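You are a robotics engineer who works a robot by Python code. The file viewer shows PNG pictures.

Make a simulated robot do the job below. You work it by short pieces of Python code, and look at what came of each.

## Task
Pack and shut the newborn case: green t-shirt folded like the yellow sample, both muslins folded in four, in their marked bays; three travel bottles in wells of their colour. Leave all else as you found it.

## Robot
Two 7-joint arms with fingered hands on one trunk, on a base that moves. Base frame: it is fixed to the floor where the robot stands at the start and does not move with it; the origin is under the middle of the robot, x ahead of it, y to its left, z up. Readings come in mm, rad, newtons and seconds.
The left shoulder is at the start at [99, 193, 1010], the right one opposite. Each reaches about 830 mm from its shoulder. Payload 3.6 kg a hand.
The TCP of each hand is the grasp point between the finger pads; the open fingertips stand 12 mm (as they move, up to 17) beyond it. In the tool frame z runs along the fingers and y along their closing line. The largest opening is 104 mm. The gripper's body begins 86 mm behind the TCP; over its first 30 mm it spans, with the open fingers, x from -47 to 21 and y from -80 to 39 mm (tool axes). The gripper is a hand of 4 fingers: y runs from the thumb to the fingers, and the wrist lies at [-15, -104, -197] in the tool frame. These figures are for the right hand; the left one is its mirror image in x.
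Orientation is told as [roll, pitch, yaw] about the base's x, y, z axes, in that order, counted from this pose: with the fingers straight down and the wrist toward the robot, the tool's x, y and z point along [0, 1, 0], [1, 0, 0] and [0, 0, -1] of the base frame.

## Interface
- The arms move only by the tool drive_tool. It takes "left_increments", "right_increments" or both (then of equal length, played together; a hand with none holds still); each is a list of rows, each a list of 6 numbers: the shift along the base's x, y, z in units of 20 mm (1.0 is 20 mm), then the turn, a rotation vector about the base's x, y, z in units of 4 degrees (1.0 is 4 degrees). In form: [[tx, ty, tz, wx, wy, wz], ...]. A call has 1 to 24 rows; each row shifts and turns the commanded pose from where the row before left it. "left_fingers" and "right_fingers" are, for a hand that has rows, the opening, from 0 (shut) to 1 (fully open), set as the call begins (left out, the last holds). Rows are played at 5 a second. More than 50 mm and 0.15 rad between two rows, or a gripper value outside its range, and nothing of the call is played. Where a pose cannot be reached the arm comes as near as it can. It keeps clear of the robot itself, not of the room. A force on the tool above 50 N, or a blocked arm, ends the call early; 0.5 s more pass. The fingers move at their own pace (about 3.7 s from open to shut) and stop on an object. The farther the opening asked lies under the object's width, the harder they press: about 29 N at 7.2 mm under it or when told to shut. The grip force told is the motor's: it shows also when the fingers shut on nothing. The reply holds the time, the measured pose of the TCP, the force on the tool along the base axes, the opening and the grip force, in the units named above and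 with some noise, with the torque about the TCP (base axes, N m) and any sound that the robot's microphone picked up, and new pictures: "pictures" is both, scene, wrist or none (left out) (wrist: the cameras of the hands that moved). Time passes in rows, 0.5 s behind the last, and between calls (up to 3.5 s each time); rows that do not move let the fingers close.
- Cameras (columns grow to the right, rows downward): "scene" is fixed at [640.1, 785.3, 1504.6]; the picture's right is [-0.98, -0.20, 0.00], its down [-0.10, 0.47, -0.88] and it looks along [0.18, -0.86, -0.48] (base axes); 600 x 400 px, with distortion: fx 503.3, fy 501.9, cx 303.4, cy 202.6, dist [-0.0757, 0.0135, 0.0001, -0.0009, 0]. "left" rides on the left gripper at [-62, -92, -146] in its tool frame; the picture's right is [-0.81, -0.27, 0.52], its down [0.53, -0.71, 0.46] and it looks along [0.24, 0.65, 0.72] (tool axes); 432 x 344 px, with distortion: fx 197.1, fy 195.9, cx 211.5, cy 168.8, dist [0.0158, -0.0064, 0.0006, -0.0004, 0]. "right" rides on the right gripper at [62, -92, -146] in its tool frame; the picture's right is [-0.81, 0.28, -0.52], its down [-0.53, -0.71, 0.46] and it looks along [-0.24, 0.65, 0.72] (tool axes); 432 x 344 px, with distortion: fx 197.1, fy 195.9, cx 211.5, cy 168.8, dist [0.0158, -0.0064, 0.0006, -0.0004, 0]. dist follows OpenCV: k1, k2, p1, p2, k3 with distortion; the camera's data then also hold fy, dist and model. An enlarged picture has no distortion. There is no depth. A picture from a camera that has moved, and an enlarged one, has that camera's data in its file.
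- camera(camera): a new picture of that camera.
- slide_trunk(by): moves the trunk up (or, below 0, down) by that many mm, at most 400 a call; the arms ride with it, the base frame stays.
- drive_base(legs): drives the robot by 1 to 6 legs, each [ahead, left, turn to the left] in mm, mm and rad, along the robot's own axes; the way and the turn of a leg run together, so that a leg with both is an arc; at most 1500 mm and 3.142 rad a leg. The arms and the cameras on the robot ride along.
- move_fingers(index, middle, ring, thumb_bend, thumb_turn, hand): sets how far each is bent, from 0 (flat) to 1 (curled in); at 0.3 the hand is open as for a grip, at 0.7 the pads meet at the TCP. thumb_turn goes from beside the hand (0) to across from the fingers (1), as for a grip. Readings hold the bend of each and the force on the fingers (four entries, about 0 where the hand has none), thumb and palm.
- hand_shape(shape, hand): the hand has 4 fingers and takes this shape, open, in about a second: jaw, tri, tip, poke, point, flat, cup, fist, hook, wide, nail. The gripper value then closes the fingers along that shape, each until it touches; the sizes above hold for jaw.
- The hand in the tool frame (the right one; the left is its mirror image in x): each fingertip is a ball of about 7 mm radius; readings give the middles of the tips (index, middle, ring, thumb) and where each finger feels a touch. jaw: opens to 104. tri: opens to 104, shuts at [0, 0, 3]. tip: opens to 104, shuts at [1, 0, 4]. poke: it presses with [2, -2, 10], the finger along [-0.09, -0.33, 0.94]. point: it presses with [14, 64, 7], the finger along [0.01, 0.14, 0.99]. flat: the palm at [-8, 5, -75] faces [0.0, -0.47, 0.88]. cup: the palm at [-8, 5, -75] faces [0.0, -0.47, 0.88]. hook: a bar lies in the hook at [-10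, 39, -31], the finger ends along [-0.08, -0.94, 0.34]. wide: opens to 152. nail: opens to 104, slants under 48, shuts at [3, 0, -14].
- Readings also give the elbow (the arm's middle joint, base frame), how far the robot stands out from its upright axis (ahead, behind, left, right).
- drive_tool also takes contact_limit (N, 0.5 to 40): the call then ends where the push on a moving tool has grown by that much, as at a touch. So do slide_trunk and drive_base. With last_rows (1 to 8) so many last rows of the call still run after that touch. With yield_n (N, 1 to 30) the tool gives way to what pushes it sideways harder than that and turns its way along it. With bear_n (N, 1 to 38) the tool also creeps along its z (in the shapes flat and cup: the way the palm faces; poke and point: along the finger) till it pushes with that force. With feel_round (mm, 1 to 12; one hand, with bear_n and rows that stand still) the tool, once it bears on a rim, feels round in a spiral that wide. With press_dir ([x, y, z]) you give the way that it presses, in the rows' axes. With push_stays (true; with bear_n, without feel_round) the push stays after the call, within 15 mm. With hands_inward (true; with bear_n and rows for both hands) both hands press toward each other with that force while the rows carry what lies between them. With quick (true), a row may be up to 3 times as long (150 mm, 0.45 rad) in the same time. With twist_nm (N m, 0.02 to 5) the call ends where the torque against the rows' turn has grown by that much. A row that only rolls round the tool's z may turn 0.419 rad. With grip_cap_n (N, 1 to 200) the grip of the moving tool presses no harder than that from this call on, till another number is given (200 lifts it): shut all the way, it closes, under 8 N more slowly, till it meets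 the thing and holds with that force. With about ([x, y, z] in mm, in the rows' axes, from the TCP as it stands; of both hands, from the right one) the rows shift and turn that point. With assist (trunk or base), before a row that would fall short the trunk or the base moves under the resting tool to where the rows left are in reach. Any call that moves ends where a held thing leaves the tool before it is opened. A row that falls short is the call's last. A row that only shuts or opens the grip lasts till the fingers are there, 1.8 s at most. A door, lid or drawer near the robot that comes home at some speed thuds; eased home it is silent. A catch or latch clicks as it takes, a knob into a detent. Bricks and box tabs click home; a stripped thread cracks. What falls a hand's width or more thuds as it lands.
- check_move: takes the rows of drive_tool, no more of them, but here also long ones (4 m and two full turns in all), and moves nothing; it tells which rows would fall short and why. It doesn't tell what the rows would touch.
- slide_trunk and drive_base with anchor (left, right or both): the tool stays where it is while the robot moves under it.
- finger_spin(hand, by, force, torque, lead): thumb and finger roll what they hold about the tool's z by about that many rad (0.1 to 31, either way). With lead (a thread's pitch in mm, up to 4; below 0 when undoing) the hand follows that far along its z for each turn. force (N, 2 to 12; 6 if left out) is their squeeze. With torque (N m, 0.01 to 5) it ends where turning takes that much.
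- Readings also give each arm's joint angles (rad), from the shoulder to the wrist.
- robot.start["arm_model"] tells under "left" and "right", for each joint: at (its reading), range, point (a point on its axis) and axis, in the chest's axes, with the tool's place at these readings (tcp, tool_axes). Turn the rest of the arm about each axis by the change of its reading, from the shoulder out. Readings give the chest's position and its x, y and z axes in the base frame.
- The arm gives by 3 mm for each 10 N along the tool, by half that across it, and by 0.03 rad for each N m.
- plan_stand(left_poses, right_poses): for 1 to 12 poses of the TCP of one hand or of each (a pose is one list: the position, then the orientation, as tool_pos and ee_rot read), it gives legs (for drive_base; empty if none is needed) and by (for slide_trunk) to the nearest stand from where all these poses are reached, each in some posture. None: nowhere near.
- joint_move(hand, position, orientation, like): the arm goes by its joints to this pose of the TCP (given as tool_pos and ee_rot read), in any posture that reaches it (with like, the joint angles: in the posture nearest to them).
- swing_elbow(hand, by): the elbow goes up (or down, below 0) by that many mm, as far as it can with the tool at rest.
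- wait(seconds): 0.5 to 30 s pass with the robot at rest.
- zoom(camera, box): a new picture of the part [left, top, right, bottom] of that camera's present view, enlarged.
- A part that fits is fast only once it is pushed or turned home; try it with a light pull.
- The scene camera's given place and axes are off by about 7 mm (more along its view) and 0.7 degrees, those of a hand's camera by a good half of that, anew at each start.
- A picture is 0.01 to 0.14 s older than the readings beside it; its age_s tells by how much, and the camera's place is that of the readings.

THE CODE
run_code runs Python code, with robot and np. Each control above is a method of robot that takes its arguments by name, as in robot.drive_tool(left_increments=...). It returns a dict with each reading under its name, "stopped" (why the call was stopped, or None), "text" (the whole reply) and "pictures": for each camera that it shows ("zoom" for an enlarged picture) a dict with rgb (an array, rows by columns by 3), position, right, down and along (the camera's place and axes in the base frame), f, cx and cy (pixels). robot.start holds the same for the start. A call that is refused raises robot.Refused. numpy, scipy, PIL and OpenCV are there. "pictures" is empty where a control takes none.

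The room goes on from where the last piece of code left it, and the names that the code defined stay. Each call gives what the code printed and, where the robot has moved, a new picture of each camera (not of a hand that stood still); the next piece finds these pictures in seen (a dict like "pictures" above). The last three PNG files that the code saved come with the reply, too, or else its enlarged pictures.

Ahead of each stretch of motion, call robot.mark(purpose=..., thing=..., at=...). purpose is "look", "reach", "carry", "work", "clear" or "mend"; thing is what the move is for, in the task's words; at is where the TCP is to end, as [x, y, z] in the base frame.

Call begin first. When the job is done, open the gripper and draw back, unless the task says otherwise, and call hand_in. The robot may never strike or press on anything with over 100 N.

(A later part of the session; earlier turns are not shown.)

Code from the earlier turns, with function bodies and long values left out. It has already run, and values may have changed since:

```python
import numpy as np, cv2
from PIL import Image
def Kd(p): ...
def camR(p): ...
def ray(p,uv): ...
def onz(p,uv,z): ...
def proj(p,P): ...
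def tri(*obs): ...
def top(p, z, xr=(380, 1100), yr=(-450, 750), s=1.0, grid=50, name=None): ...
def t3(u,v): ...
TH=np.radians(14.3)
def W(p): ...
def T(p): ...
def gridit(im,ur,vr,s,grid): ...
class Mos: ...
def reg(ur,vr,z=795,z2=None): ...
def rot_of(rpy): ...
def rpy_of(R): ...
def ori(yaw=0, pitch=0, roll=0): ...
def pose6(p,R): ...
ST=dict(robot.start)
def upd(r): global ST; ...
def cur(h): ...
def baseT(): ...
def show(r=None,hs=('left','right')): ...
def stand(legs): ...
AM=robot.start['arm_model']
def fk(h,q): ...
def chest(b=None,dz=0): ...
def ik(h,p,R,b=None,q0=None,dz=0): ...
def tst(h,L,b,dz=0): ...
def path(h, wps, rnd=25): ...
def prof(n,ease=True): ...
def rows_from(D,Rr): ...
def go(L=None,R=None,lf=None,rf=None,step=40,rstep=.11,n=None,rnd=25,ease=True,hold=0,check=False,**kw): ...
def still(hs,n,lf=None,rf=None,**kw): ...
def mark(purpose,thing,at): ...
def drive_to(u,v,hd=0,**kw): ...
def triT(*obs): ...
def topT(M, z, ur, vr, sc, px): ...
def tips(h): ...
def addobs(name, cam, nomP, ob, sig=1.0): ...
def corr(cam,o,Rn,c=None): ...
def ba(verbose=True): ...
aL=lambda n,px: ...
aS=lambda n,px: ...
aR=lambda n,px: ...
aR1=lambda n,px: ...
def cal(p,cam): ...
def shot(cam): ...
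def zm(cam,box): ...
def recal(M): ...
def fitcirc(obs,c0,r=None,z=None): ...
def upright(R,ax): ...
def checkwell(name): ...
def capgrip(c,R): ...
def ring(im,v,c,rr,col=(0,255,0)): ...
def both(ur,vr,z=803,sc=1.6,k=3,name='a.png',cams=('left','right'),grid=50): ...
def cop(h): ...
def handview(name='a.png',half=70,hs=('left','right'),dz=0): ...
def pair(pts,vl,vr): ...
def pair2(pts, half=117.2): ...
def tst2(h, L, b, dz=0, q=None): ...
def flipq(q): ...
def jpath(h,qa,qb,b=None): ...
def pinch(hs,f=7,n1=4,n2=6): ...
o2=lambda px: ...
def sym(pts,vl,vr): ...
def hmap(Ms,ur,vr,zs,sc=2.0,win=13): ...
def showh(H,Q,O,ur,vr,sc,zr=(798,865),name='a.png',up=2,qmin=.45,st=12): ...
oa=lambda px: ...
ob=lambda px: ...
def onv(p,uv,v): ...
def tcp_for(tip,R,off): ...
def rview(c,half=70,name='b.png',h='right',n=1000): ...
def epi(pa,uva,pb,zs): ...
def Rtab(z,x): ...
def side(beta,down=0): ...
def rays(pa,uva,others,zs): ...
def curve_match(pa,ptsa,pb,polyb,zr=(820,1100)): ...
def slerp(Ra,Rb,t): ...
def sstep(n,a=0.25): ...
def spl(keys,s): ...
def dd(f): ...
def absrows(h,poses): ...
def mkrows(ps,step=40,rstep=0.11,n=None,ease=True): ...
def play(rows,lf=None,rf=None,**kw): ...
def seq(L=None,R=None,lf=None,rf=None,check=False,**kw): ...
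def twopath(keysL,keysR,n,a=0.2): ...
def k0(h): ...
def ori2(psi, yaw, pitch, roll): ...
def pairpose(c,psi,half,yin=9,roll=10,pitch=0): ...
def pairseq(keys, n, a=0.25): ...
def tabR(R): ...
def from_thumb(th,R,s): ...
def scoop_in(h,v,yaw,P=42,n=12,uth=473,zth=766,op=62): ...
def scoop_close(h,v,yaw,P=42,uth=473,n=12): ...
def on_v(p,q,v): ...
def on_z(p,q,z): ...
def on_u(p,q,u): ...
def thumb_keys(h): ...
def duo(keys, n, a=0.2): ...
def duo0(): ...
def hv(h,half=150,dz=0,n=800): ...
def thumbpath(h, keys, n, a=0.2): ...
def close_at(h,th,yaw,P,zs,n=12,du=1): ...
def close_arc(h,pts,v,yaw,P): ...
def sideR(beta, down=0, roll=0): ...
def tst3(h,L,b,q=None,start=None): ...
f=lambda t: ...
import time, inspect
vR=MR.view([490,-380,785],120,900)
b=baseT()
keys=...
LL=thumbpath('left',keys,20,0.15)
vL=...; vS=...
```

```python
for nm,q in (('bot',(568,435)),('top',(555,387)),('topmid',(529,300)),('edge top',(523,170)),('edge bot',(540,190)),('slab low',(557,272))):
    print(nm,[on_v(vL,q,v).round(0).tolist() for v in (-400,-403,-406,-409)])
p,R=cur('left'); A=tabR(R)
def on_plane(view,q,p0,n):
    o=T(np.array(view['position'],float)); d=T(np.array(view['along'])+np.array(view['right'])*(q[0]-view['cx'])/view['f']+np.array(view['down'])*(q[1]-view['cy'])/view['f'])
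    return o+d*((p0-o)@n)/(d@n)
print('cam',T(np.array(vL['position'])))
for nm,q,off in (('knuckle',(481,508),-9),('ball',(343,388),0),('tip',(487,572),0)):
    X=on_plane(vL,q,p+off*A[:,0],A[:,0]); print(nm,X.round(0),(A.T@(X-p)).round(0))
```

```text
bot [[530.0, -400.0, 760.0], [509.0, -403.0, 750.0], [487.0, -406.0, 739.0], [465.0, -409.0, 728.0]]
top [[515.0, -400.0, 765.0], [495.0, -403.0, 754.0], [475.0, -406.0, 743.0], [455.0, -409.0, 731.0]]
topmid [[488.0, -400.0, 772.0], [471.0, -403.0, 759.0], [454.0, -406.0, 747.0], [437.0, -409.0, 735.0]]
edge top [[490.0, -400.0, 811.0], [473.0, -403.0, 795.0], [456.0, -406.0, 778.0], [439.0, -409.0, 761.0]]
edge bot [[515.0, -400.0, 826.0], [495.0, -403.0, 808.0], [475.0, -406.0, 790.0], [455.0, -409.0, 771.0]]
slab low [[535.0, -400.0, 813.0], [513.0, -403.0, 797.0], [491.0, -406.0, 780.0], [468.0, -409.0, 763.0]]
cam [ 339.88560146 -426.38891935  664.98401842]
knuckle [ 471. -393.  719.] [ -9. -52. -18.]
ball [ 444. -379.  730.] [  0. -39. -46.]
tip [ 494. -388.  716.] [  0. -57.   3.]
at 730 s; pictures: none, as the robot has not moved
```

```python
pts=[(497,717),(502,720),(505,725),(505,731),(503,738),(499,745),(494,751),(487,756),(479,760),(471,764),(464,769),(458,775),(453,782),(450,788),(449,791)]
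s0=ST['left_opening']/2+7.3; LL=[]
for i,(u,z) in enumerate(pts):
    R=ori(-10+6*(i+1)/len(pts),96-6*((i+1)/len(pts))**2); s=max(18.5,s0-2.7*(i+0.6))
    LL.append((from_thumb([u,-386,z],R,s),R)); print((u,z),'finger',(LL[-1][0]+s*tabR(R)[:,1]).round())
if seq(LL,check=True):
    r=seq(LL,lf=24)
    print(tips('left'))
    ML=Mos('left',pts=reg((410,540),(-440,-330),740,840),k=4)
    MS=Mos('scene',pts=reg((400,650),(-460,-50),700,830),k=5)
    vL=ML.view([455,-388,795],70,900); vS=MS.view([500,-330,790],150,900)
    Image.fromarray(np.hstack([vL['rgb'],vS['rgb']])).save('a.png')
```

```text
(497, 717) finger [ 483. -384.  824.]
(502, 720) finger [ 489. -384.  821.]
(505, 725) finger [ 493. -384.  821.]
(505, 731) finger [ 494. -384.  822.]
(503, 738) finger [ 492. -385.  823.]
(499, 745) finger [ 489. -385.  825.]
(494, 751) finger [ 485. -385.  826.]
(487, 756) finger [ 479. -385.  825.]
(479, 760) finger [ 472. -385.  824.]
(471, 764) finger [ 465. -385.  823.]
(464, 769) finger [ 459. -385.  822.]
(458, 775) finger [ 454. -386.  823.]
(453, 782) finger [ 449. -386.  825.]
(450, 788) finger [ 447. -386.  825.]
(449, 791) finger [ 446. -386.  828.]
left 15 max step 7.7 max rot 0.015
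every row is in reach
STOPPED: stopped in row 12 (left hand): the held thing left the tool; the commanded pose is now the measured one
left p [ 456.6 -385.5  797.7] yaw/pitch/roll [ 171.5   87.2 -176.7] F [ 0.1 -0.4 -0.8] open 22.0 grip 0.1 ff [0.0, 0.0, 0.0, 0.0, 0.0, 0.1] elb [236. -89. 798.]
t 732.5 base [-5.760e+01 -4.086e+02  2.000e-01]
  > left joints allow a turn about the tool's z of: [4.363, -2.269]
  > stopped in row 12 (left hand): the held thing left the tool; the commanded pose is now the measured one
[[ 459.06981382 -392.42555264  817.09074172]
 [ 460.76894676 -374.90803965  816.84643489]
 [ 457.95140192 -357.78074979  817.78844494]
 [ 460.53055643 -386.34245402  777.97089839]]
at 734 s; pictures: scene, left, a.png
```

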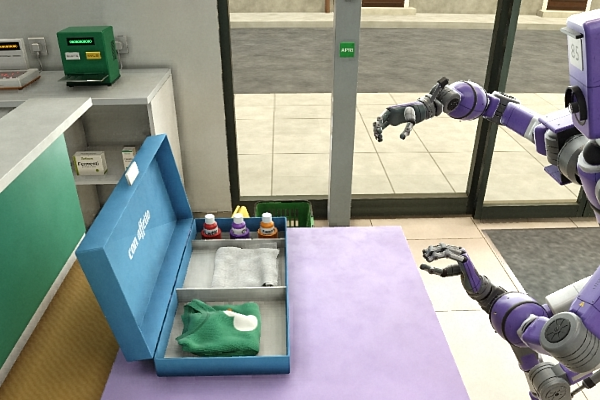

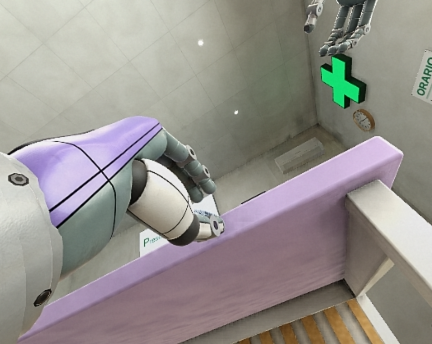

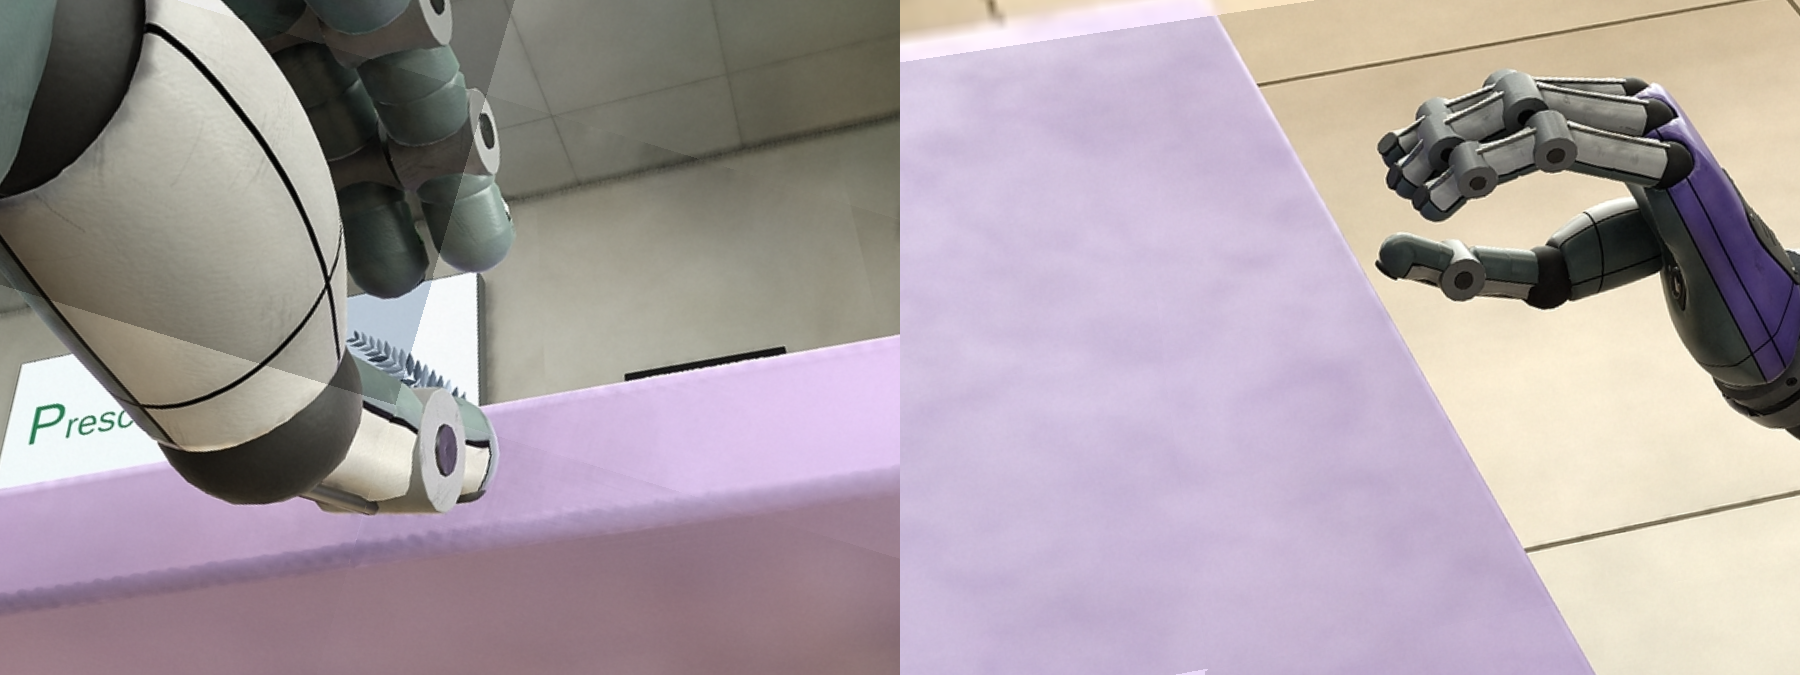

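```python
ps={c:robot.camera(camera=c)['pictures'][c] for c in ('scene','left','right')}
ims=[np.array(Image.fromarray(ps[c]['rgb']).resize((int(ps[c]['rgb'].shape[1]*600/ps[c]['rgb'].shape[0]),600))) for c in ('scene','right')]
Image.fromarray(np.hstack(ims)).save('a.png')
print(robot.start['text'][:3000])
for k,v in ST.items():
    if k not in('text','pictures'): print(k,v)
```

```text
t: 0.0
left_tool_pos: [523.4, 253.6, 1087.0]
left_ee_rot: [0.0, 0.002, -0.002]
left_ft_force: [0.0, 0.0, 0.0]
left_moment: [0.0, 0.0, 0.0]
left_opening: 103.7
left_grasp_force: 0.2
left_shape: jaw
left_bend: [0.3, 0.3, 0.3, 0.3, 0.97]
left_finger forces: [0.0, 0.1, 0.0, 0.0, 0.0, 0.0]
left_fingertips: [[-6.2, 58.3, 3.7], [11.6, 58.8, 5.2], [27.5, 60.0, 0.0], [-0.1, -58.7, 2.6]]
left_joint angles: [2.656, 0.986, -1.203, 1.756, 1.491, -1.778, 0.74]
left_elbow: [271.0, 438.0, 1102.0]
right_tool_pos: [527.8, -248.6, 1074.9]
right_ee_rot: [0.002, -0.002, 0.0]
right_ft_force: [0.0, 0.0, 0.0]
right_moment: [0.0, 0.0, 0.0]
right_opening: 103.7
right_grasp_force: 0.0
right_shape: jaw
right_bend: [0.3, 0.3, 0.3, 0.3, 0.97]
right_finger forces: [0.0, 0.0, 0.1, 0.0, 0.0, 0.0]
right_fingertips: [[5.4, 58.0, 3.3], [-10.9, 59.6, 4.3], [-27.5, 58.9, -0.3], [0.2, -59.4, 1.6]]
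right_joint angles: [2.649, 0.993, -1.234, 1.784, -1.658, 1.74, -2.379]
right_elbow: [271.0, -439.0, 1099.0]
trunk travel left (down, up): [-238.0, 298.0]
robot x, y, heading: [-0.2, -0.7, -0.001]
stands out: [600.0, 290.0, 510.0, 510.0]
chest position: [82.9, -0.0, 1022.4]
chest axes: [[0.7945, 0.0, -0.6073], [0.0, 1.0, 0.0], [0.6073, 0.0, 0.7945]]
stopped stopped in row 12 (left hand): the held thing left the tool; the commanded pose is now the measured one
t 732.5
left_tool_pos [537.7, -260.8, 797.7]
left_ee_rot [-3.084, -1.522, -3.04]
left_ft_force [0.2, -0.4, -0.8]
left_moment [-0.05, -0.1, 0.08]
left_opening 22.0
left_grasp_force 0.1
left_shape jaw
left_bend [0.61, 0.61, 0.61, 0.62, 1.0]
left_finger forces [0.0, 0.0, 0.0, 0.0, 0.0, 0.1]
left_fingertips [[-6.7, 19.2, 4.0], [10.9, 19.0, 4.1], [27.7, 20.2, -0.2], [-0.4, -19.9, 3.0]]
left_joint angles [1.424, 0.489, -1.777, 1.787, -1.564, -1.682, 1.915]
left_elbow [251.0, -28.0, 798.0]
right_tool_pos [653.2, -493.5, 1030.0]
right_ee_rot [1.189, -0.002, -0.188]
right_ft_force [1.8, 2.1, -0.2]
right_moment [-0.11, 0.06, 0.02]
right_opening 44.5
right_grasp_force 0.2
right_shape jaw
right_bend [0.52, 0.52, 0.52, 0.53, 1.0]
right_finger forces [0.1, 0.0, 0.1, 0.0, 0.1, 0.0]
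right_fingertips [[6.4, 30.6, 4.6], [-11.0, 30.3, 3.8], [-27.4, 31.1, -0.7], [0.3, -30.7, 2.6]]
right_joint angles [1.887, 1.489, -0.941, 2.103, 1.393, -0.595, 1.642]
right_elbow [316.0, -854.0, 1010.0]
trunk travel left (down, up) [-237.0, 299.0]
robot x, y, heading [45.1, -410.2, 0.253]
stands out [610.0, 290.0, 380.0, 570.0]
chest position [124.0, -385.4, 1022.1]
chest axes [[0.7687, 0.2002, -0.6075], [-0.252, 0.9677, 0.0], [0.5879, 0.1531, 0.7943]]
arm_model {'left': {'at': [2.65691, 0.98611, -1.20288, 1.75632, 1.49086, -1.77797, 0.74019], 'range': [[-1.15192, 2.96706], [-0.40143, 2.56563], [-2.56563, 2.56563], [0.03491, 2.51327], [-2.86234, 2.86234], [-2.00713, 2.00713], [-3.00197, 3.00197]], 'point': [[20.0, 124.6, 0.0], [20.0, 192.6, 0.0], [44.1, 270.7, 45.7], [101.5, 437.8, 177.3], [108.8, 398.1, 265.2], [108.0, 268.8, 412.3], [161.0, 268.8, 397.5]], 'axis': [[0.0, -1.0, 0.0], [-0.8849, 0.0, 0.4659], [-0.2571, -0.8339, -0.4884], [0.9654, -0.1985, -0.1694], [0.0039, 0.6599, -0.7513], [-0.1829, -0.7382, -0.6493], [-0.9629, 0.0012, 0.2699]], 'slides': [False, False, False, False, False, False, False], 'tcp': [310.7, 253.6, 318.9], 'tool_axes': [[0.0013, 1.0, -0.0001], [0.795, -0.0009, 0.6066], [0.6066, -0.0008, -0.795]]}, 'right': {'at': [2.64889, 0.99397, -1.2343, 1.78373, -1.65789, 1.74044, -2.37906], 'range': [[-1.15192, 2.96706], [-0.40143, 2.56563], [-2.56563, 2.56563], [0.03491, 2.51327], [-2.86234, 2.86234], [-2.00713, 2.00713], [-3.00197, 3.00197]], 'point': [[20.0, -124.6, 0.0], [20.0, -192.6, 0.0], [44.1, -271.1, 45.0], [102.9, -439.1, 174.8], [113.3, -397.1, 261.3], [118.5, -263.9, 404.7], [171.5, -263.8, 390.0]], 'axis': [[0.0, -1.0, 0.0], [0.8811, 0.0, -0.473], [0.258, -0.8382, 0.4806], [-0.9626, -0.1801, 0.2026], [0.0269, 0.6803, 0.7324], [-0.1849, 0.7235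, -0.6652], [0.9637, 0.001, -0.2668]], 'slides': [False, False, False, False, False, False, False], 'tcp': [321.5, -248.7, 311.9], 'tool_axes': [[-0.0008, 1.0, 0.0008], [0.7931, 0.0002, 0.6091], [0.6091, 0.0011, -0.7931]]}}
right joints allow a turn about the tool's z of [2.618, -0.349]
left_mean force [0.34, -0.16, -0.38]
right_mean force [1.49, 2.08, -0.25]
right_touch [[9.5, 31.7, 12.4], None, None, None]
stopped in row 7 (right hand) the force on the tool changed by as much as was asked; the commanded pose now lies on the row's line, as far along as the tool got
left joints allow a turn about the tool's z of [4.363, -2.269]
taken 
right hand out of reach, approached as far as the arm can row 1
cut short leg 1
left_touch [None, None, None, [3.6, -19.9, 11.2]]
stopped in row 6 (left hand) the held thing left the tool; the commanded pose is now the measured one
stopped in row 4 (right hand) the force on the tool changed by as much as was asked; the commanded pose now lies on the row's line, as far along as the tool got
stopped in row 12 (left hand) the held thing left the tool; the commanded pose is now the measured one
at 734 s; pictures: a.png
```

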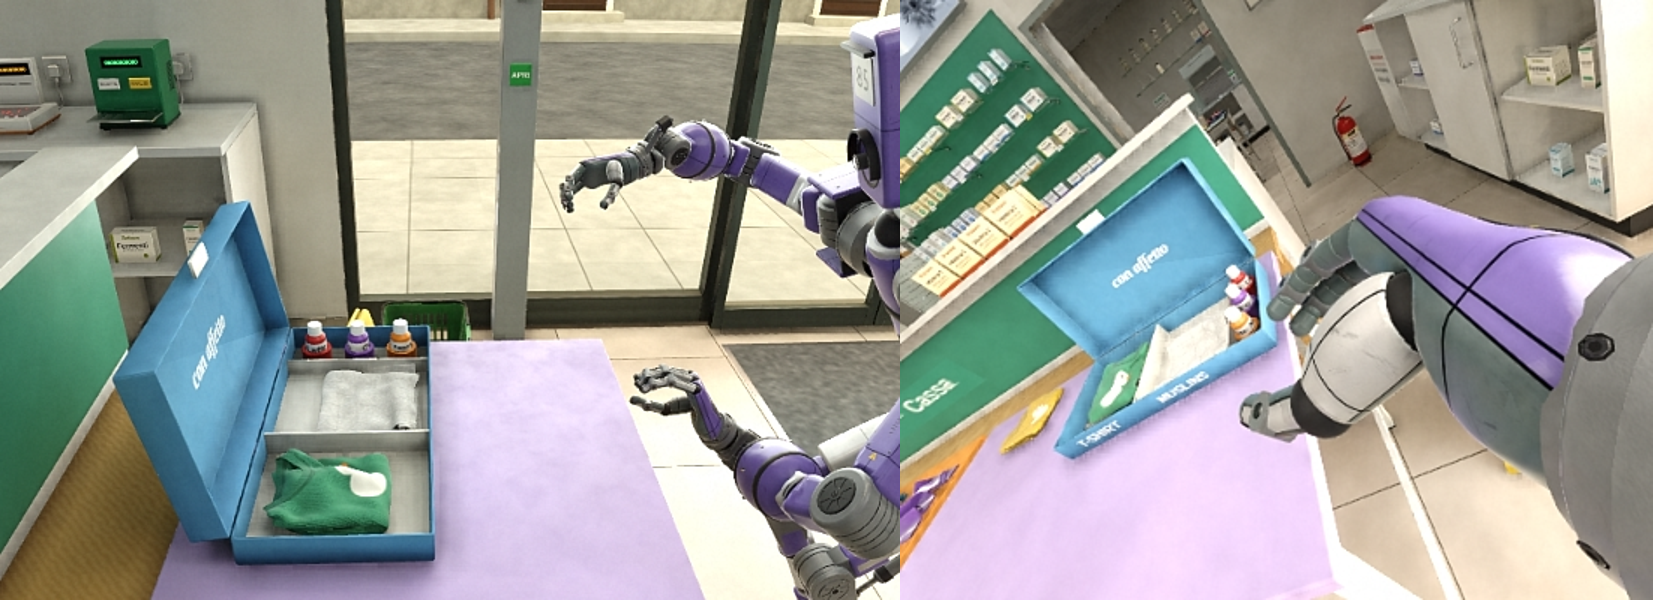

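```python
print(baseT())
for h in ('left','right'):
  for z in (5,15,40):
    for rpy in ([0,0,TH],[0,-0.4,TH],[0,0.4,TH]):
        pose=[float(a) for a in W([460,-250,z])]+[float(a) for a in rpy]
        try:
            r=robot.plan_stand(**{h+'_poses':[pose]}); print(h,z,np.round(rpy,2),r['text'][:300].replace('\n',' | '))
        except Exception as e: print(h,z,rpy,'ERR',e)
```

```text
[-5.76163855e+01 -4.08629908e+02  1.95832217e-01]
left 5 [0.   0.   0.25] legs: None | by: None
left 5 [ 0.   -0.4   0.25] legs: None | by: None
left 5 [0.   0.4  0.25] legs: None | by: None
left 15 [0.   0.   0.25] legs: None | by: None
left 15 [ 0.   -0.4   0.25] legs: None | by: None
left 15 [0.   0.4  0.25] legs: [[150.0, 225.0, 0.0], [0.0, 0.0, -1.047]] | by: -200.0
left 40 [0.   0.   0.25] legs: [[225.0, 0.0, 0.0]] | by: -200.0
left 40 [ 0.   -0.4   0.25] legs: None | by: None
left 40 [0.   0.4  0.25] legs: [[225.0, 0.0, 0.0]] | by: -200.0
right 5 [0.   0.   0.25] legs: None | by: None
right 5 [ 0.   -0.4   0.25] legs: None | by: None
right 5 [0.   0.4  0.25] legs: None | by: None
right 15 [0.   0.   0.25] legs: None | by: None
right 15 [ 0.   -0.4   0.25] legs: None | by: None
right 15 [0.   0.4  0.25] legs: [[225.0, 300.0, 0.0], [0.0, 0.0, 0.524]] | by: -200.0
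right 40 [0.   0.   0.25] legs: [[225.0, 300.0, 0.0]] | by: -200.0
right 40 [ 0.   -0.4   0.25] legs: None | by: None
right 40 [0.   0.4  0.25] legs: [[225.0, 300.0, 0.0]] | by: -200.0
at 734 s; pictures: scene
```

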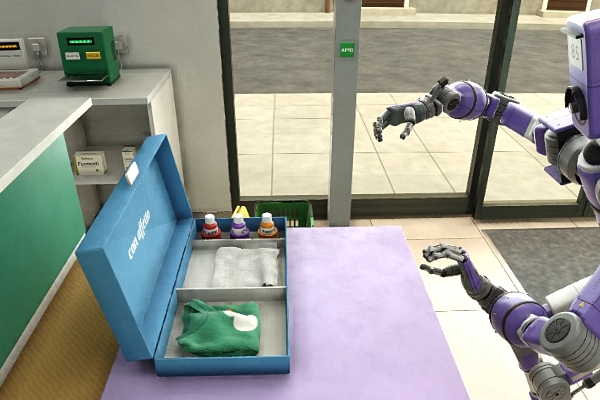

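```python
L=[([410,-350,730],ori(-5,55)),([350,-280,560],ori(0,-5))]
tst3('left',L,baseT())
go(L=L,check=True)
mark('mend','teal muslin',L[-1][0])
r=go(L=L,lf=70)
ML=Mos('left',pts=reg((250,800),(-600,100),0),k=4)
Image.fromarray(ML.top(5,(250,800),(-600,100),1.8,50)).save('a.png')
```

```text
l [ 410 -350  730] err 0.0 worst 0 q [ 1.37  0.7  -1.76  2.25 -1.02 -1.59  1.68] elb [203. -32. 812.] marg 0.26 3
l [ 350 -280  560] err 0.0 worst 0 q [ 1.43  0.85 -1.61  2.16  0.19 -1.3   1.54] elb [197.   5. 847.] marg 0.35 3
20 rows: every row is in reach
left fingertips at the last pose, as now bent (base frame): [[428.0, -186.0, 555.0], [424.0, -170.0, 555.0], [421.0, -153.0, 558.0], [389.0, -190.0, 559.0]]
left p [ 350.1 -280.3  560.2] yaw/pitch/roll [-0.2 -4.9 -0.2] F [ 0.3  0.3 -0.2] open 69.5 grip 0.1 ff [0.1, 0.0, 0.0, 0.1, 0.1, 0.1] elb [196.   6. 846.]
t 738.0 base [-5.750e+01 -4.087e+02  2.000e-01]
  > left joints allow a turn about the tool's z of: [1.047, -1.571]
at 738 s; pictures: scene, left, a.png
```

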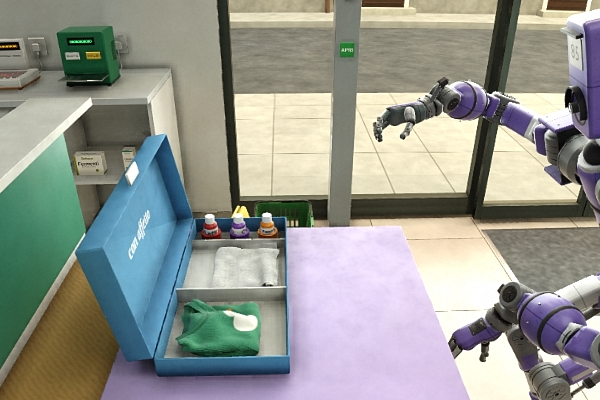

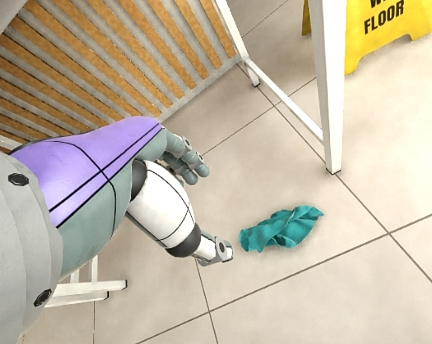

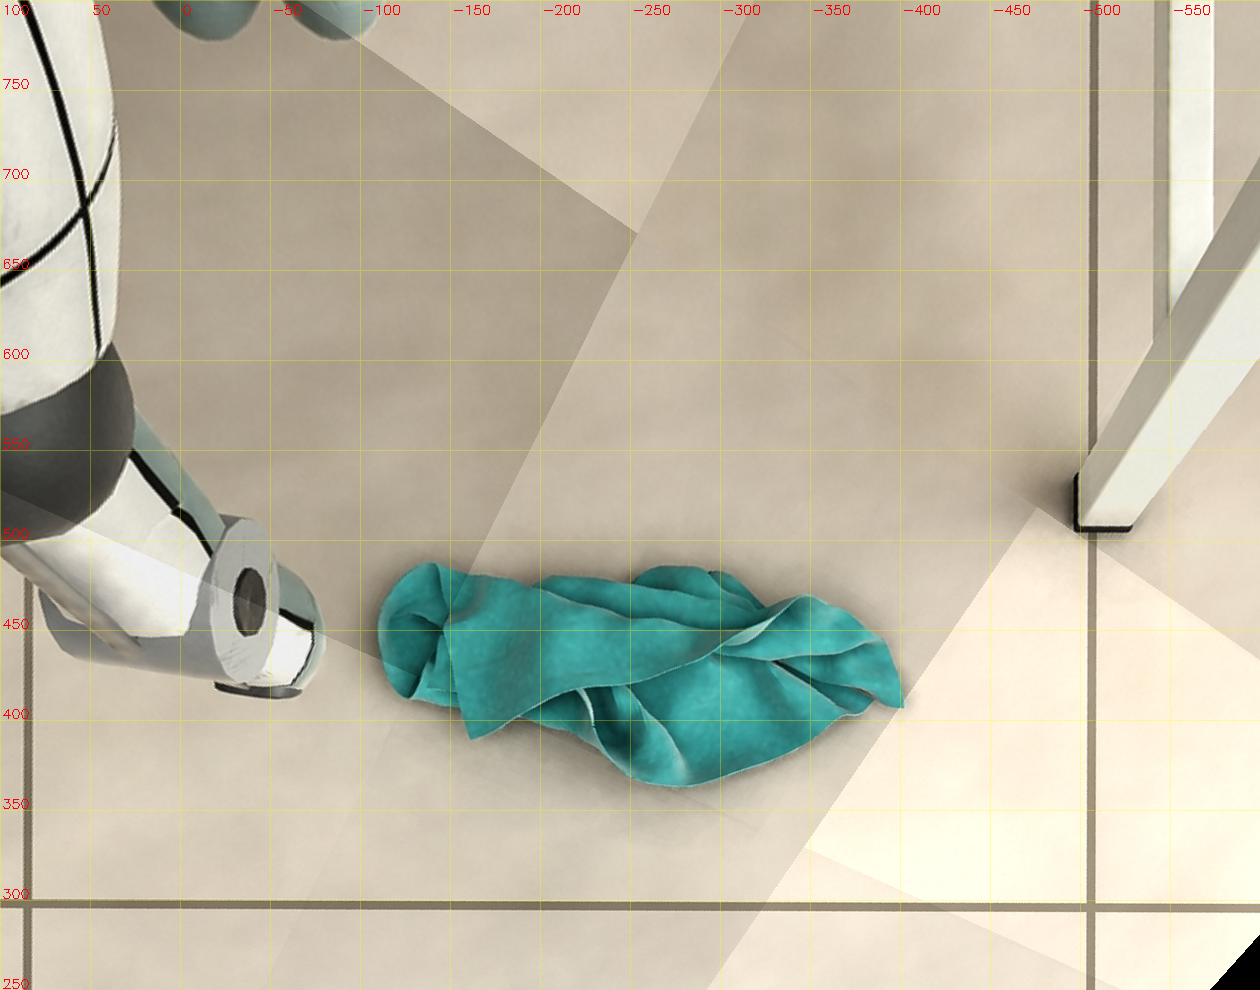

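```python
import linecache
print(close_arc.__code__.co_filename, thumbpath.__code__.co_filename, go.__code__.co_filename)
names=[k for k,v in globals().items() if not k.startswith('_') and not inspect.ismodule(v)]
print(names)
for k in ('KL','KR','keysL','keysR','kl','kr'):
    if k in globals(): print(k,np.round(np.array(globals()[k],float)).tolist())
v1=ML.view([420,-260,15],170,1200); Image.fromarray(v1['rgb']).save('a.png')
for h in ('left','right'):
  for z in (8,12,20):
    for P in (0.25,0.4,0.55,0.7):
        pose=[float(a) for a in W([410,-170,z])]+[0,P,float(TH)]
        r=robot.plan_stand(**{h+'_poses':[pose]}); print(h,z,P,r['text'][:200].replace('\n',' | '))
```

```text
code219 code218 code8
['robot', 'seen', 'k', 'v', 'c', 'im', 'Rot', 'Kd', 'camR', 'ray', 'onz', 'proj', 'tri', 'top', 'S0', 'L0', 'R0', 't3', 'ZT', 'z', 'TH', 'RT', 'W', 'T', 'shot', 'zm', 'gridit', 'Mos', 'reg', 't0', 'MS0', 'ML0', 'MR0', 'vS', 'vR', 'zs', 'vL', 'R00', 'rot_of', 'rpy_of', 'ori', 'pose6', 'ST', 'upd', 'cur', 'baseT', 'show', 'stand', 'r', 'u', 'least_squares', 'AM', 'fk', 'chest', 'ik', 'tst', 'b', 'Slerp', 'path', 'prof', 'rows_from', 'mkrows', 'play', 'go', 'still', 'mark', 'drive_to', 'RED', 'R1', 'z1', 'MR1', 'vR1', 'triT', 'topT', 'oL', 'oS', 'oR', 'tips', 't', 'uv', 'd', 'CAL', 'OBS', 'FIX', 'addobs', 'corr', 'ba', 'aL', 'aS', 'aR', 'aR1', 'n', 'a', 'tp', 'px', 'XX', 'cal', 'recal', 'M', 'capgrip', 'g', 'WELL', 'p', 'ML2', 'pb', 'Rb', 'MR2', 'MS2', 'vb', 'vs', 'fitcirc', 'e', 'off', 'Rw', 'tgt', 'ct', 'offt', 'ax', 'upright', 'checkwell', 'va', 'vb2', 'R', 'ob', 'MR3', 'ring', 'v2', 'im2', 'vy', 'cb', 'cw', 'b_', 'B1', 'gR', 'gL', 'sh', 'Lw', 'Rw_', 'both', 'ML4', 'MR4', 'cop', 'handview', 'pL', 'pR', 'ML5', 'MR5', 'pair', 'pair2', 'tst2', 'flipq', 'jpath', 'qa', 'qb',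 'el', 'm', 'q', 'o', 'RL', 'RR', 'tp_', 'P6', 'MR6', 'pinch', 'B2', 'o2', 'oa', 'sym', 'hmap', 'showh', 'ur', 'vr', 'H', 'Q', 'O', 'oL_', 'oR_', 'MS5', 'vr_', 'onv', 'Rh', 'THR', 'tcp_for', 'a0', 'a1', 'a2', 'yw', 'pt', 'R_', 'rview', 'Lh', 'THL', 'b0', 'vl_', 'f', 'm2', 'pth', 'ML', 'MR', 'MS', 'Lp', 'Lp_', 'Rp_', 'MLw', 'MRw', 'ims', 'row', 'vc', 'epi', 'vd', 've', 'Rtab', 'side', 'rays', 'va2', 'vc2', 'vc3', 'curve_match', 'Ls', 'p1', 'slerp', 'Lf', 'PchipInterpolator', 'sstep', 'spl', 's', 'pR0', 'pL0', 'RR0', 'RL0', 'PR', 'd0', 'DD', 'dist', 'PL', 'n_', 'names', 'dd', 'absrows', 'seq', 'twopath', 'k0', 'kL', 'kR', 'MRr', 'MLl', 'A', 'dR', 'i', 'lo', 'hi', 'Le', 'bu', 'Re', 's_', 'ori2', 'pairpose', 'qs', 'psi', 'Lq', 'Rq', 'out', 'h', 'pairseq', 'sg', 'pl', 'pr', 'tabR', 'from_thumb', 'scoop_in', 'A_', 'dz', 'scoop_close', 'on_v', 'on_z', 'P', 'keys', 'on_u', 'p0', 'pa', 'thumb_keys', 'th0', 's0', 'K', 'us', 'duo', 'duo0', 'vw', 'L_', 'ok', 'Ms', 'vl', 'hv', 'MLh', 'MRh', 'v_', 'e_l', 'e_s', 'kl', 'kr', 'KL', 'KR', 'Rp', 'pp', 'Rr', 'th', 'pe', 'thumbpath', 'close_at', 'close_arc', 'pts', 'sideR', 'tst3', 'be', 'dn', 'Rl', 'Rs', 'vs0', 'vr0', 'B', 'q2', 'e2', 'el2', 'c0', 'D0', 'd1', 'RL1', 'RR1', 'D', 'Rg', 'pg', 'zg', 'xg', 'RLh', 'RRh', 'RLe', 'ds', 'offL', 'offR', 'tl', 'tr', 'v0', 'S', 'w', 'LL', 'vL2', 'bb', 'yaw', 'nm', 'on_plane', 'X', 'ps', 'rpy', 'pose', 'L']
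KL [[0.0, 830.0, -304.0, 833.0, -80.0, 25.0, -0.0], [0.0, 829.0, -307.0, 833.0, -80.0, 24.0, 0.0], [0.0, 829.0, -305.0, 834.0, -80.0, 23.0, 0.0], [0.0, 830.0, -293.0, 846.0, -79.0, 21.0, 0.0], [1.0, 830.0, -270.0, 895.0, -66.0, 18.0, 0.0], [1.0, 815.0, -235.0, 960.0, -40.0, 15.0, 0.0]]
KR [[0.0, 835.0, -416.0, 841.0, 9.0, 1.0, 0.0], [0.0, 835.0, -414.0, 840.0, 9.0, 0.0, 0.0], [0.0, 833.0, -414.0, 840.0, 9.0, 0.0, 0.0], [0.0, 831.0, -414.0, 854.0, 9.0, 0.0, 0.0], [1.0, 826.0, -415.0, 905.0, 12.0, 4.0, 0.0], [1.0, 805.0, -440.0, 965.0, 18.0, 10.0, 0.0]]
kl [0.0, 830.0, -304.0, 833.0, -80.0, 25.0, -0.0]
kr [0.0, 835.0, -416.0, 841.0, 9.0, 1.0, 0.0]
left 8 0.25 legs: None | by: None
left 8 0.4 legs: [[150.0, 150.0, 0.0], [0.0, 0.0, -0.524]] | by: -200.0
left 8 0.55 legs: None | by: None
left 8 0.7 legs: None | by: None
left 12 0.25 legs: [[150.0, 150.0, 0.0], [0.0, 0.0, -0.524]] | by: -200.0
left 12 0.4 legs: [[225.0, 0.0, 0.0]] | by: -200.0
left 12 0.55 legs: [[150.0, 300.0, 0.0], [0.0, 0.0, -1.047]] | by: -200.0
left 12 0.7 legs: None | by: None
left 20 0.25 legs: [[225.0, 0.0, 0.0]] | by: -200.0
left 20 0.4 legs: [[225.0, 0.0, 0.0]] | by: -200.0
left 20 0.55 legs: [[225.0, 0.0, 0.0]] | by: -200.0
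left 20 0.7 legs: [[225.0, 450.0, 0.0], [0.0, 0.0, -1.571]] | by: -200.0
right 8 0.25 legs: None | by: None
right 8 0.4 legs: [[150.0, 300.0, 0.0], [0.0, 0.0, 0.524]] | by: -200.0
right 8 0.55 legs: None | by: None
right 8 0.7 legs: None | by: None
right 12 0.25 legs: [[225.0, 450.0, 0.0]] | by: -200.0
right 12 0.4 legs: [[225.0, 450.0, 0.0]] | by: -200.0
right 12 0.55 legs: [[150.0, 150.0, 0.0], [0.0, 0.0, 1.047]] | by: -200.0
right 12 0.7 legs: None | by: None
right 20 0.25 legs: [[150.0, 300.0, 0.0], [0.0, 0.0, 0.262]] | by: -200.0
right 20 0.4 legs: [[225.0, 450.0, 0.0]] | by: -200.0
right 20 0.55 legs: [[225.0, 450.0, 0.0]] | by: -200.0
right 20 0.7 legs: [[225.0, 0.0, 0.0], [0.0, 0.0, 1.571]] | by: -200.0
at 738 s; pictures: scene, a.png
```

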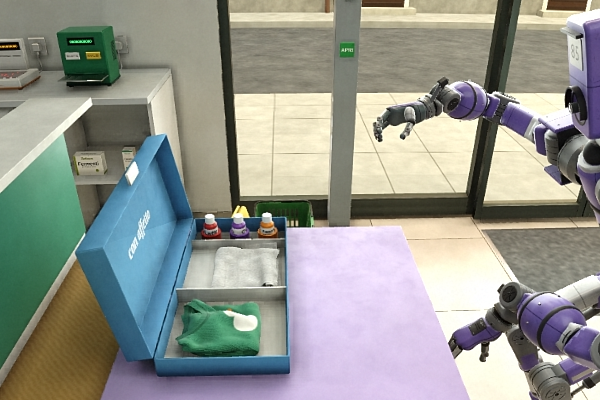

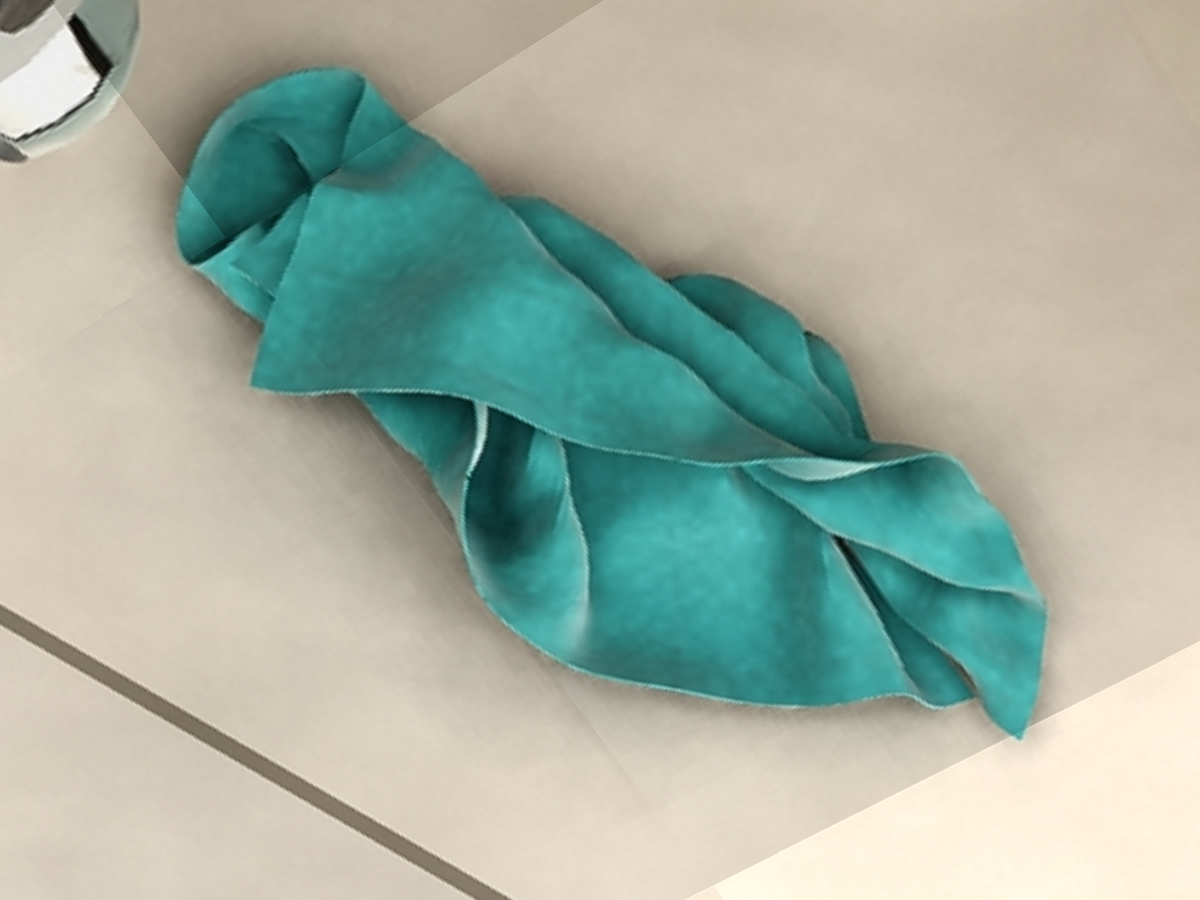

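```python
ks=[k for k in linecache.cache if k.startswith('code')]
print(len(ks),ks[-3:])
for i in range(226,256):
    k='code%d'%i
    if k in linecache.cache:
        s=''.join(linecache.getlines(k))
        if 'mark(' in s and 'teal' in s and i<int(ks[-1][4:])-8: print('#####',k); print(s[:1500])
```

```text
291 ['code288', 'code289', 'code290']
at 738 s; pictures: none, as the robot has not moved
```

```python
v_floor0=v1
mark('mend','teal muslin',[390,-165,15])
r=upd(robot.slide_trunk(by=-236)); show(r,('left','right'))
print(ST['chest position'],ST['chest axes'],ST['stands out'],ST['trunk travel left (down, up)'])
c,C=chest(); print('left shoulder',T(c+C@np.array([20,192.6,0])).round(),baseT())
```

```text
left p [ 349.7 -280.   323.8] yaw/pitch/roll [-0.2 -5.4 -0.2] F [ 0.   0.2 -0.2] open 69.5 grip 0.0 ff [0.0, 0.1, 0.1, 0.0, 0.0, 0.0] elb [ 95. -29. 519.]
right p [ 511.2 -639.8  793.7] yaw/pitch/roll [-25.2  -0.   68. ] F [2.3 1.7 0. ] open 44.5 grip 0.2 ff [0.0, 0.0, 0.0, 0.0, 0.1, 0.0] elb [  79. -899.  851.]
t 741.3 base [-5.750e+01 -4.087e+02  2.000e-01]
[187.7, -368.8, 789.0] [[0.6529, 0.1701, -0.7381], [-0.252, 0.9677, 0.0], [0.7142, 0.186, 0.6747]] [610.0, 290.0, 450.0, 570.0] [-1.0, 535.0]
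left shoulder [ 103. -211.  774.] [-5.75194840e+01 -4.08654608e+02  1.95832217e-01]
at 741 s; pictures: scene, right, left
```

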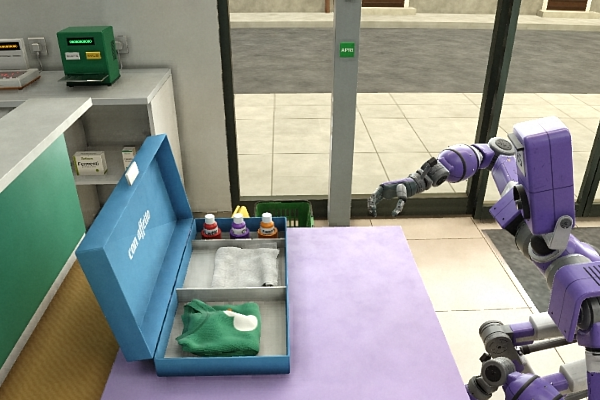

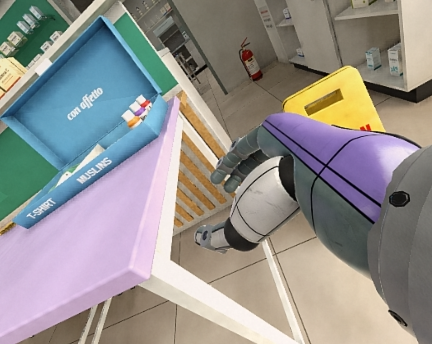

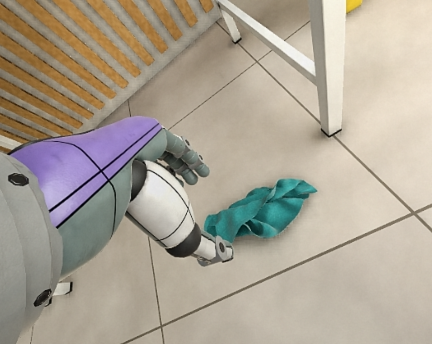

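```python
ML=Mos('left',pts=reg((340,510),(-420,-90),0,50),k=4); v2=ML.view([420,-240,15],150,1200); Image.fromarray(v2['rgb']).save('a.png')
MS=Mos('scene',pts=reg((50,420),(-600,-200),250,1150),k=3); vs=MS.view([200,-400,700],520,1000); Image.fromarray(vs['rgb']).save('b.png')
print(T(np.array(v2['position'])).round(),T(np.array(v_floor0['position'])).round())
for ah in (200,240,280,320):
  for lf_ in (200,260):
    out=[]
    for P in (-20,-10,0,10,20):
        b=baseT(); p=np.array([b[0]+ah,b[1]+lf_,14.])
        q=None
        for t in (.5,.8,1): q,e,el,m=ik('left',cur('left')[0]+(p-cur('left')[0])*t,ori(0,P),b,q)
        out.append((P,e,float(q[3].round(2))))
    print(ah,lf_,out)
```

```text
[ 270. -345.  479.] [ 269. -345.  715.]
200 200 [(-20, 0.0, 1.12), (-10, 0.0, 1.05), (0, 0.0, 0.89), (10, 0.0, 0.57), (20, 18.6, 0.31)]
200 260 [(-20, 0.0, 1.08), (-10, 0.0, 1.01), (0, 0.0, 0.84), (10, 1.3, 0.5), (20, 26.3, 0.45)]
240 200 [(-20, 0.0, 1.1), (-10, 0.0, 1.05), (0, 0.0, 0.92), (10, 0.0, 0.65), (20, 12.9, 0.31)]
240 260 [(-20, 0.0, 1.06), (-10, 0.0, 1.01), (0, 0.0, 0.87), (10, 0.0, 0.57), (20, 20.9, 0.45)]
280 200 [(-20, 0.0, 1.07), (-10, 0.0, 1.04), (0, 0.0, 0.92), (10, 0.0, 0.69), (20, 9.3, 0.31)]
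280 260 [(-20, 0.0, 1.02), (-10, 0.0, 0.99), (0, 0.0, 0.87), (10, 0.0, 0.62), (20, 17.4, 0.45)]
320 200 [(-20, 0.0, 1.0), (-10, 0.0, 0.99), (0, 0.0, 0.9), (10, 0.0, 0.69), (20, 7.8, 0.3)]
320 260 [(-20, 0.0, 0.96), (-10, 0.0, 0.95), (0, 0.0, 0.85), (10, 0.0, 0.61), (20, 15.8, 0.45)]
at 741 s; pictures: a.png, b.png
```

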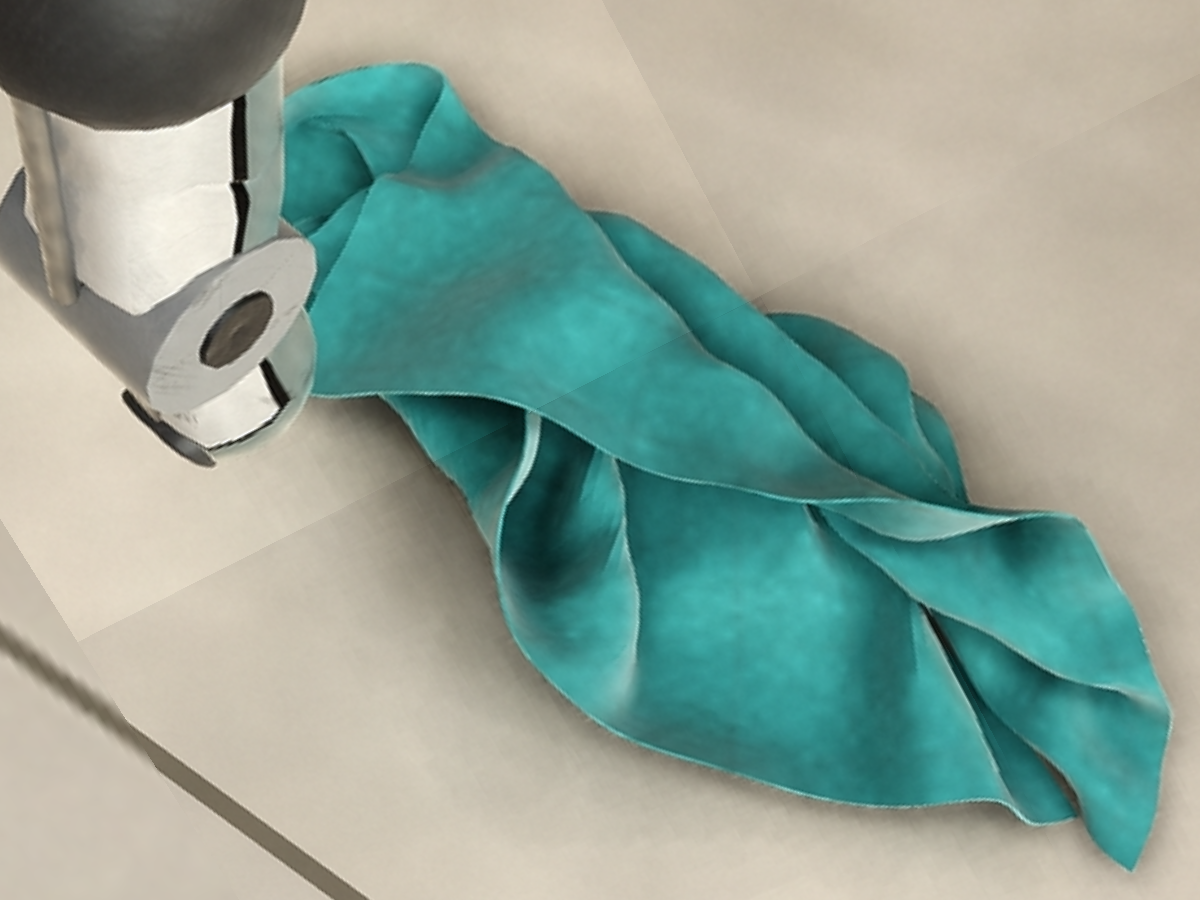

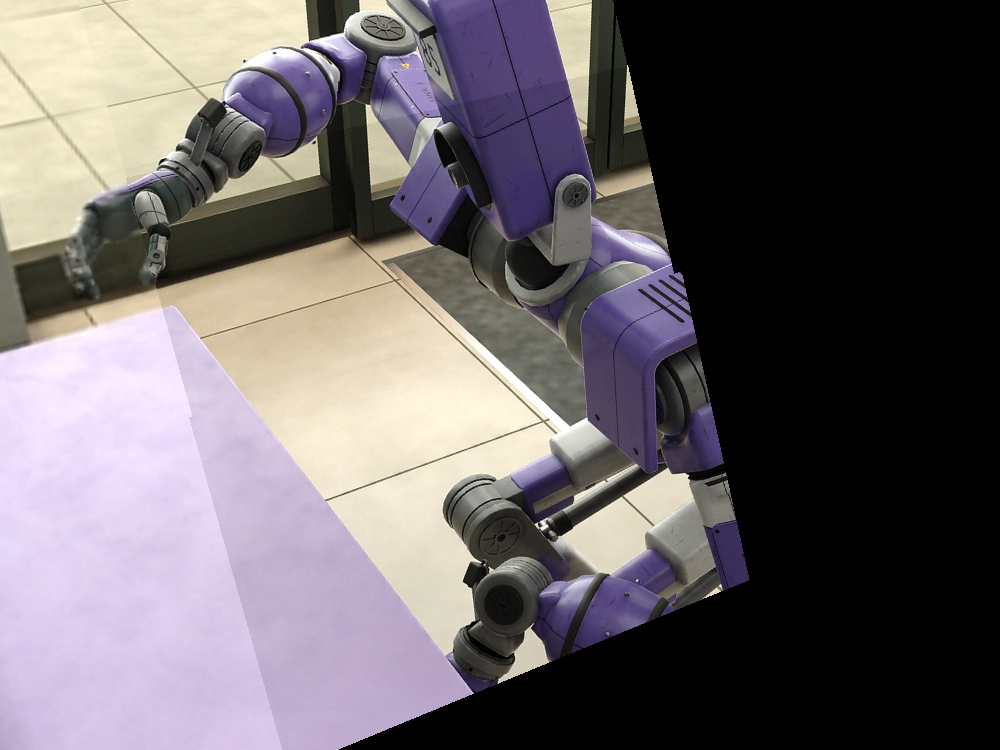

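```python
for nm,a,b_ in (('corner',(251,386),(281,394)),('kink',(318,182),(378,176)),('junction',(482,401),(535,412)),('cross',(356,392),(384,395)),('far corner',(1021,740),(1131,871)),('loop top',(362,75),(442,72)),('j2',(563,440),(618,458))):
    print(nm,triT((v_floor0,a),(v2,b_)))
for vv in (-500,-540,-580): print('right knee',on_v(vs,(490,520),vv).round(),on_v(vs,(445,505),vv).round())
r=robot.plan_stand(left_poses=[[float(a) for a in W([400,-172,12])]+[0,0,float(TH-0.45)]]); print(r['text'])
```

```text
corner (array([ 389.3, -161.1,    4.4]), [0.2, 0.2])
kink (array([ 447.3, -151.2,   23.4]), [0.4, 0.4])
junction (array([ 409.8, -228.6,   44.1]), [0.2, 0.2])
cross (array([ 395.4, -195.5,   38.7]), [1.2, 1.2])
far corner (array([ 407.2, -401.9,    4.7]), [0.4, 0.4])
loop top (array([ 482.7, -145.1,   21.6]), [0.1, 0.1])
j2 (array([ 408.6, -254. ,   54.1]), [0.9, 0.9])
right knee [ 153. -500.  410.] [ 215. -500.  461.]
right knee [ 130. -540.  371.] [ 194. -540.  423.]
right knee [ 106. -580.  331.] [ 172. -580.  385.]
legs: [[150.0, 75.0, 0.0]]
by: 0.0
at 741 s; pictures: scene
```

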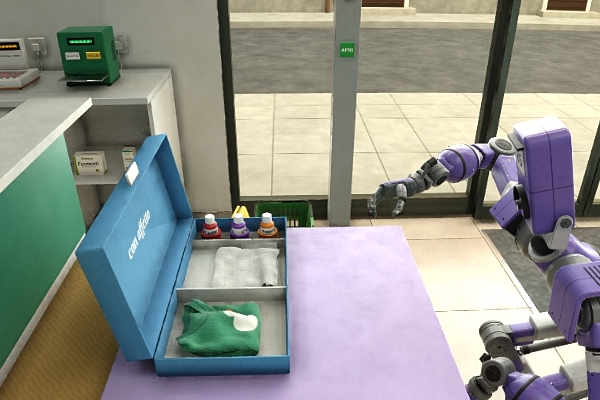

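```python
Rf=ori(-28,10)
th=np.array([389,-164,9.]); pf=from_thumb(th,Rf,21); print(pf)
b=(78,-400,0)
tst3('left',[(pf+[10,-25,170],ori(-15,3)),(pf+[0,0,55],Rf),(pf,Rf)],b)
r=drive_to(*b)
if not r['stopped']:
    L=[(pf+[10,-20,160],ori(-18,5)),(pf+[0,0,55],Rf)]
    go(L=L,check=True)
    r=go(L=L,lf=28,step=32)
    ML=Mos('left',pts=reg((350,480),(-260,-110),0,70),k=4); v3=ML.view([405,-175,25],80,1100); Image.fromarray(v3['rgb']).save('a.png')
    print(tips('left').round(1))
```

```text
[ 406.84623628 -173.48901215   15.30559266]
l [ 417. -198.  185.] err 0.0 worst 0 q [ 0.39  0.83 -0.73  1.86 -0.57 -0.53  1.25] elb [162.  13. 561.] marg 0.66 3
l [ 407. -173.   70.] err 0.0 worst 0 q [ 0.4   0.33 -0.18  1.11 -0.9   0.37  0.9 ] elb [ 141. -106.  493.] marg 0.73 1
l [ 407. -173.   15.] err 0.0 worst 0 q [ 0.67  0.19 -0.01  0.52 -0.82  0.64  0.54] elb [ 219. -145.  467.] marg 0.48 3
left p [ 485.4 -271.6  324.2] yaw/pitch/roll [-0.3 -5.  -0.2] F [ 0.4 -0.  -0.4] open 69.5 grip 0.0 ff [0.0, 0.1, 0.0, 0.0, 0.1, 0.0] elb [230. -20. 519.]
right p [ 646.2 -631.5  793.7] yaw/pitch/roll [-25.3  -0.   67.9] F [2.3 1.6 0. ] open 44.5 grip 0.0 ff [0.1, 0.1, 0.0, 0.0, 0.0, 0.0] elb [ 214. -890.  851.]
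t 742.8 base [ 7.560e+01 -3.956e+02  2.000e-01]
10 rows: left hand would fall short: row 5, 6, 7, 8, 9, 10 (row 5: the arm would meet the robot's body; short by 37.0 mm and 0.07 rad; another posture of the arm reaches the last pose; with assist the robot looks for a place from which the rows are in reach)
left fingertips at the last pose, as now bent (base frame): [[477.0, -83.0, 74.0], [481.0, -67.0, 74.0], [485.0, -51.0, 78.0], [396.0, -58.0, 60.0]]
left p [ 446.2 -226.6  237.8] yaw/pitch/roll [-10.5   0.7  -0.4] F [ 0.5  0.2 -0.3] open 27.4 grip 0.1 ff [0.1, 0.0, 0.0, 0.1, 0.0, 0.0] elb [187.  18. 558.]
t 744.4 base [ 7.610e+01 -3.957e+02  2.000e-01]
  > left hand out of reach, approached as far as the arm can: row 5 (row 5: the arm would meet the robot's body; short by 9.0 mm and 0.017 rad)
  > left joints allow a turn about the tool's z of: [1.396, -0.524]
[[ 466.4 -236.2  233.8]
 [ 468.6 -219.5  233.9]
 [ 472.8 -204.   238.2]
 [ 424.7 -222.8  234.6]]
at 744 s; pictures: scene, right, left, a.png
```

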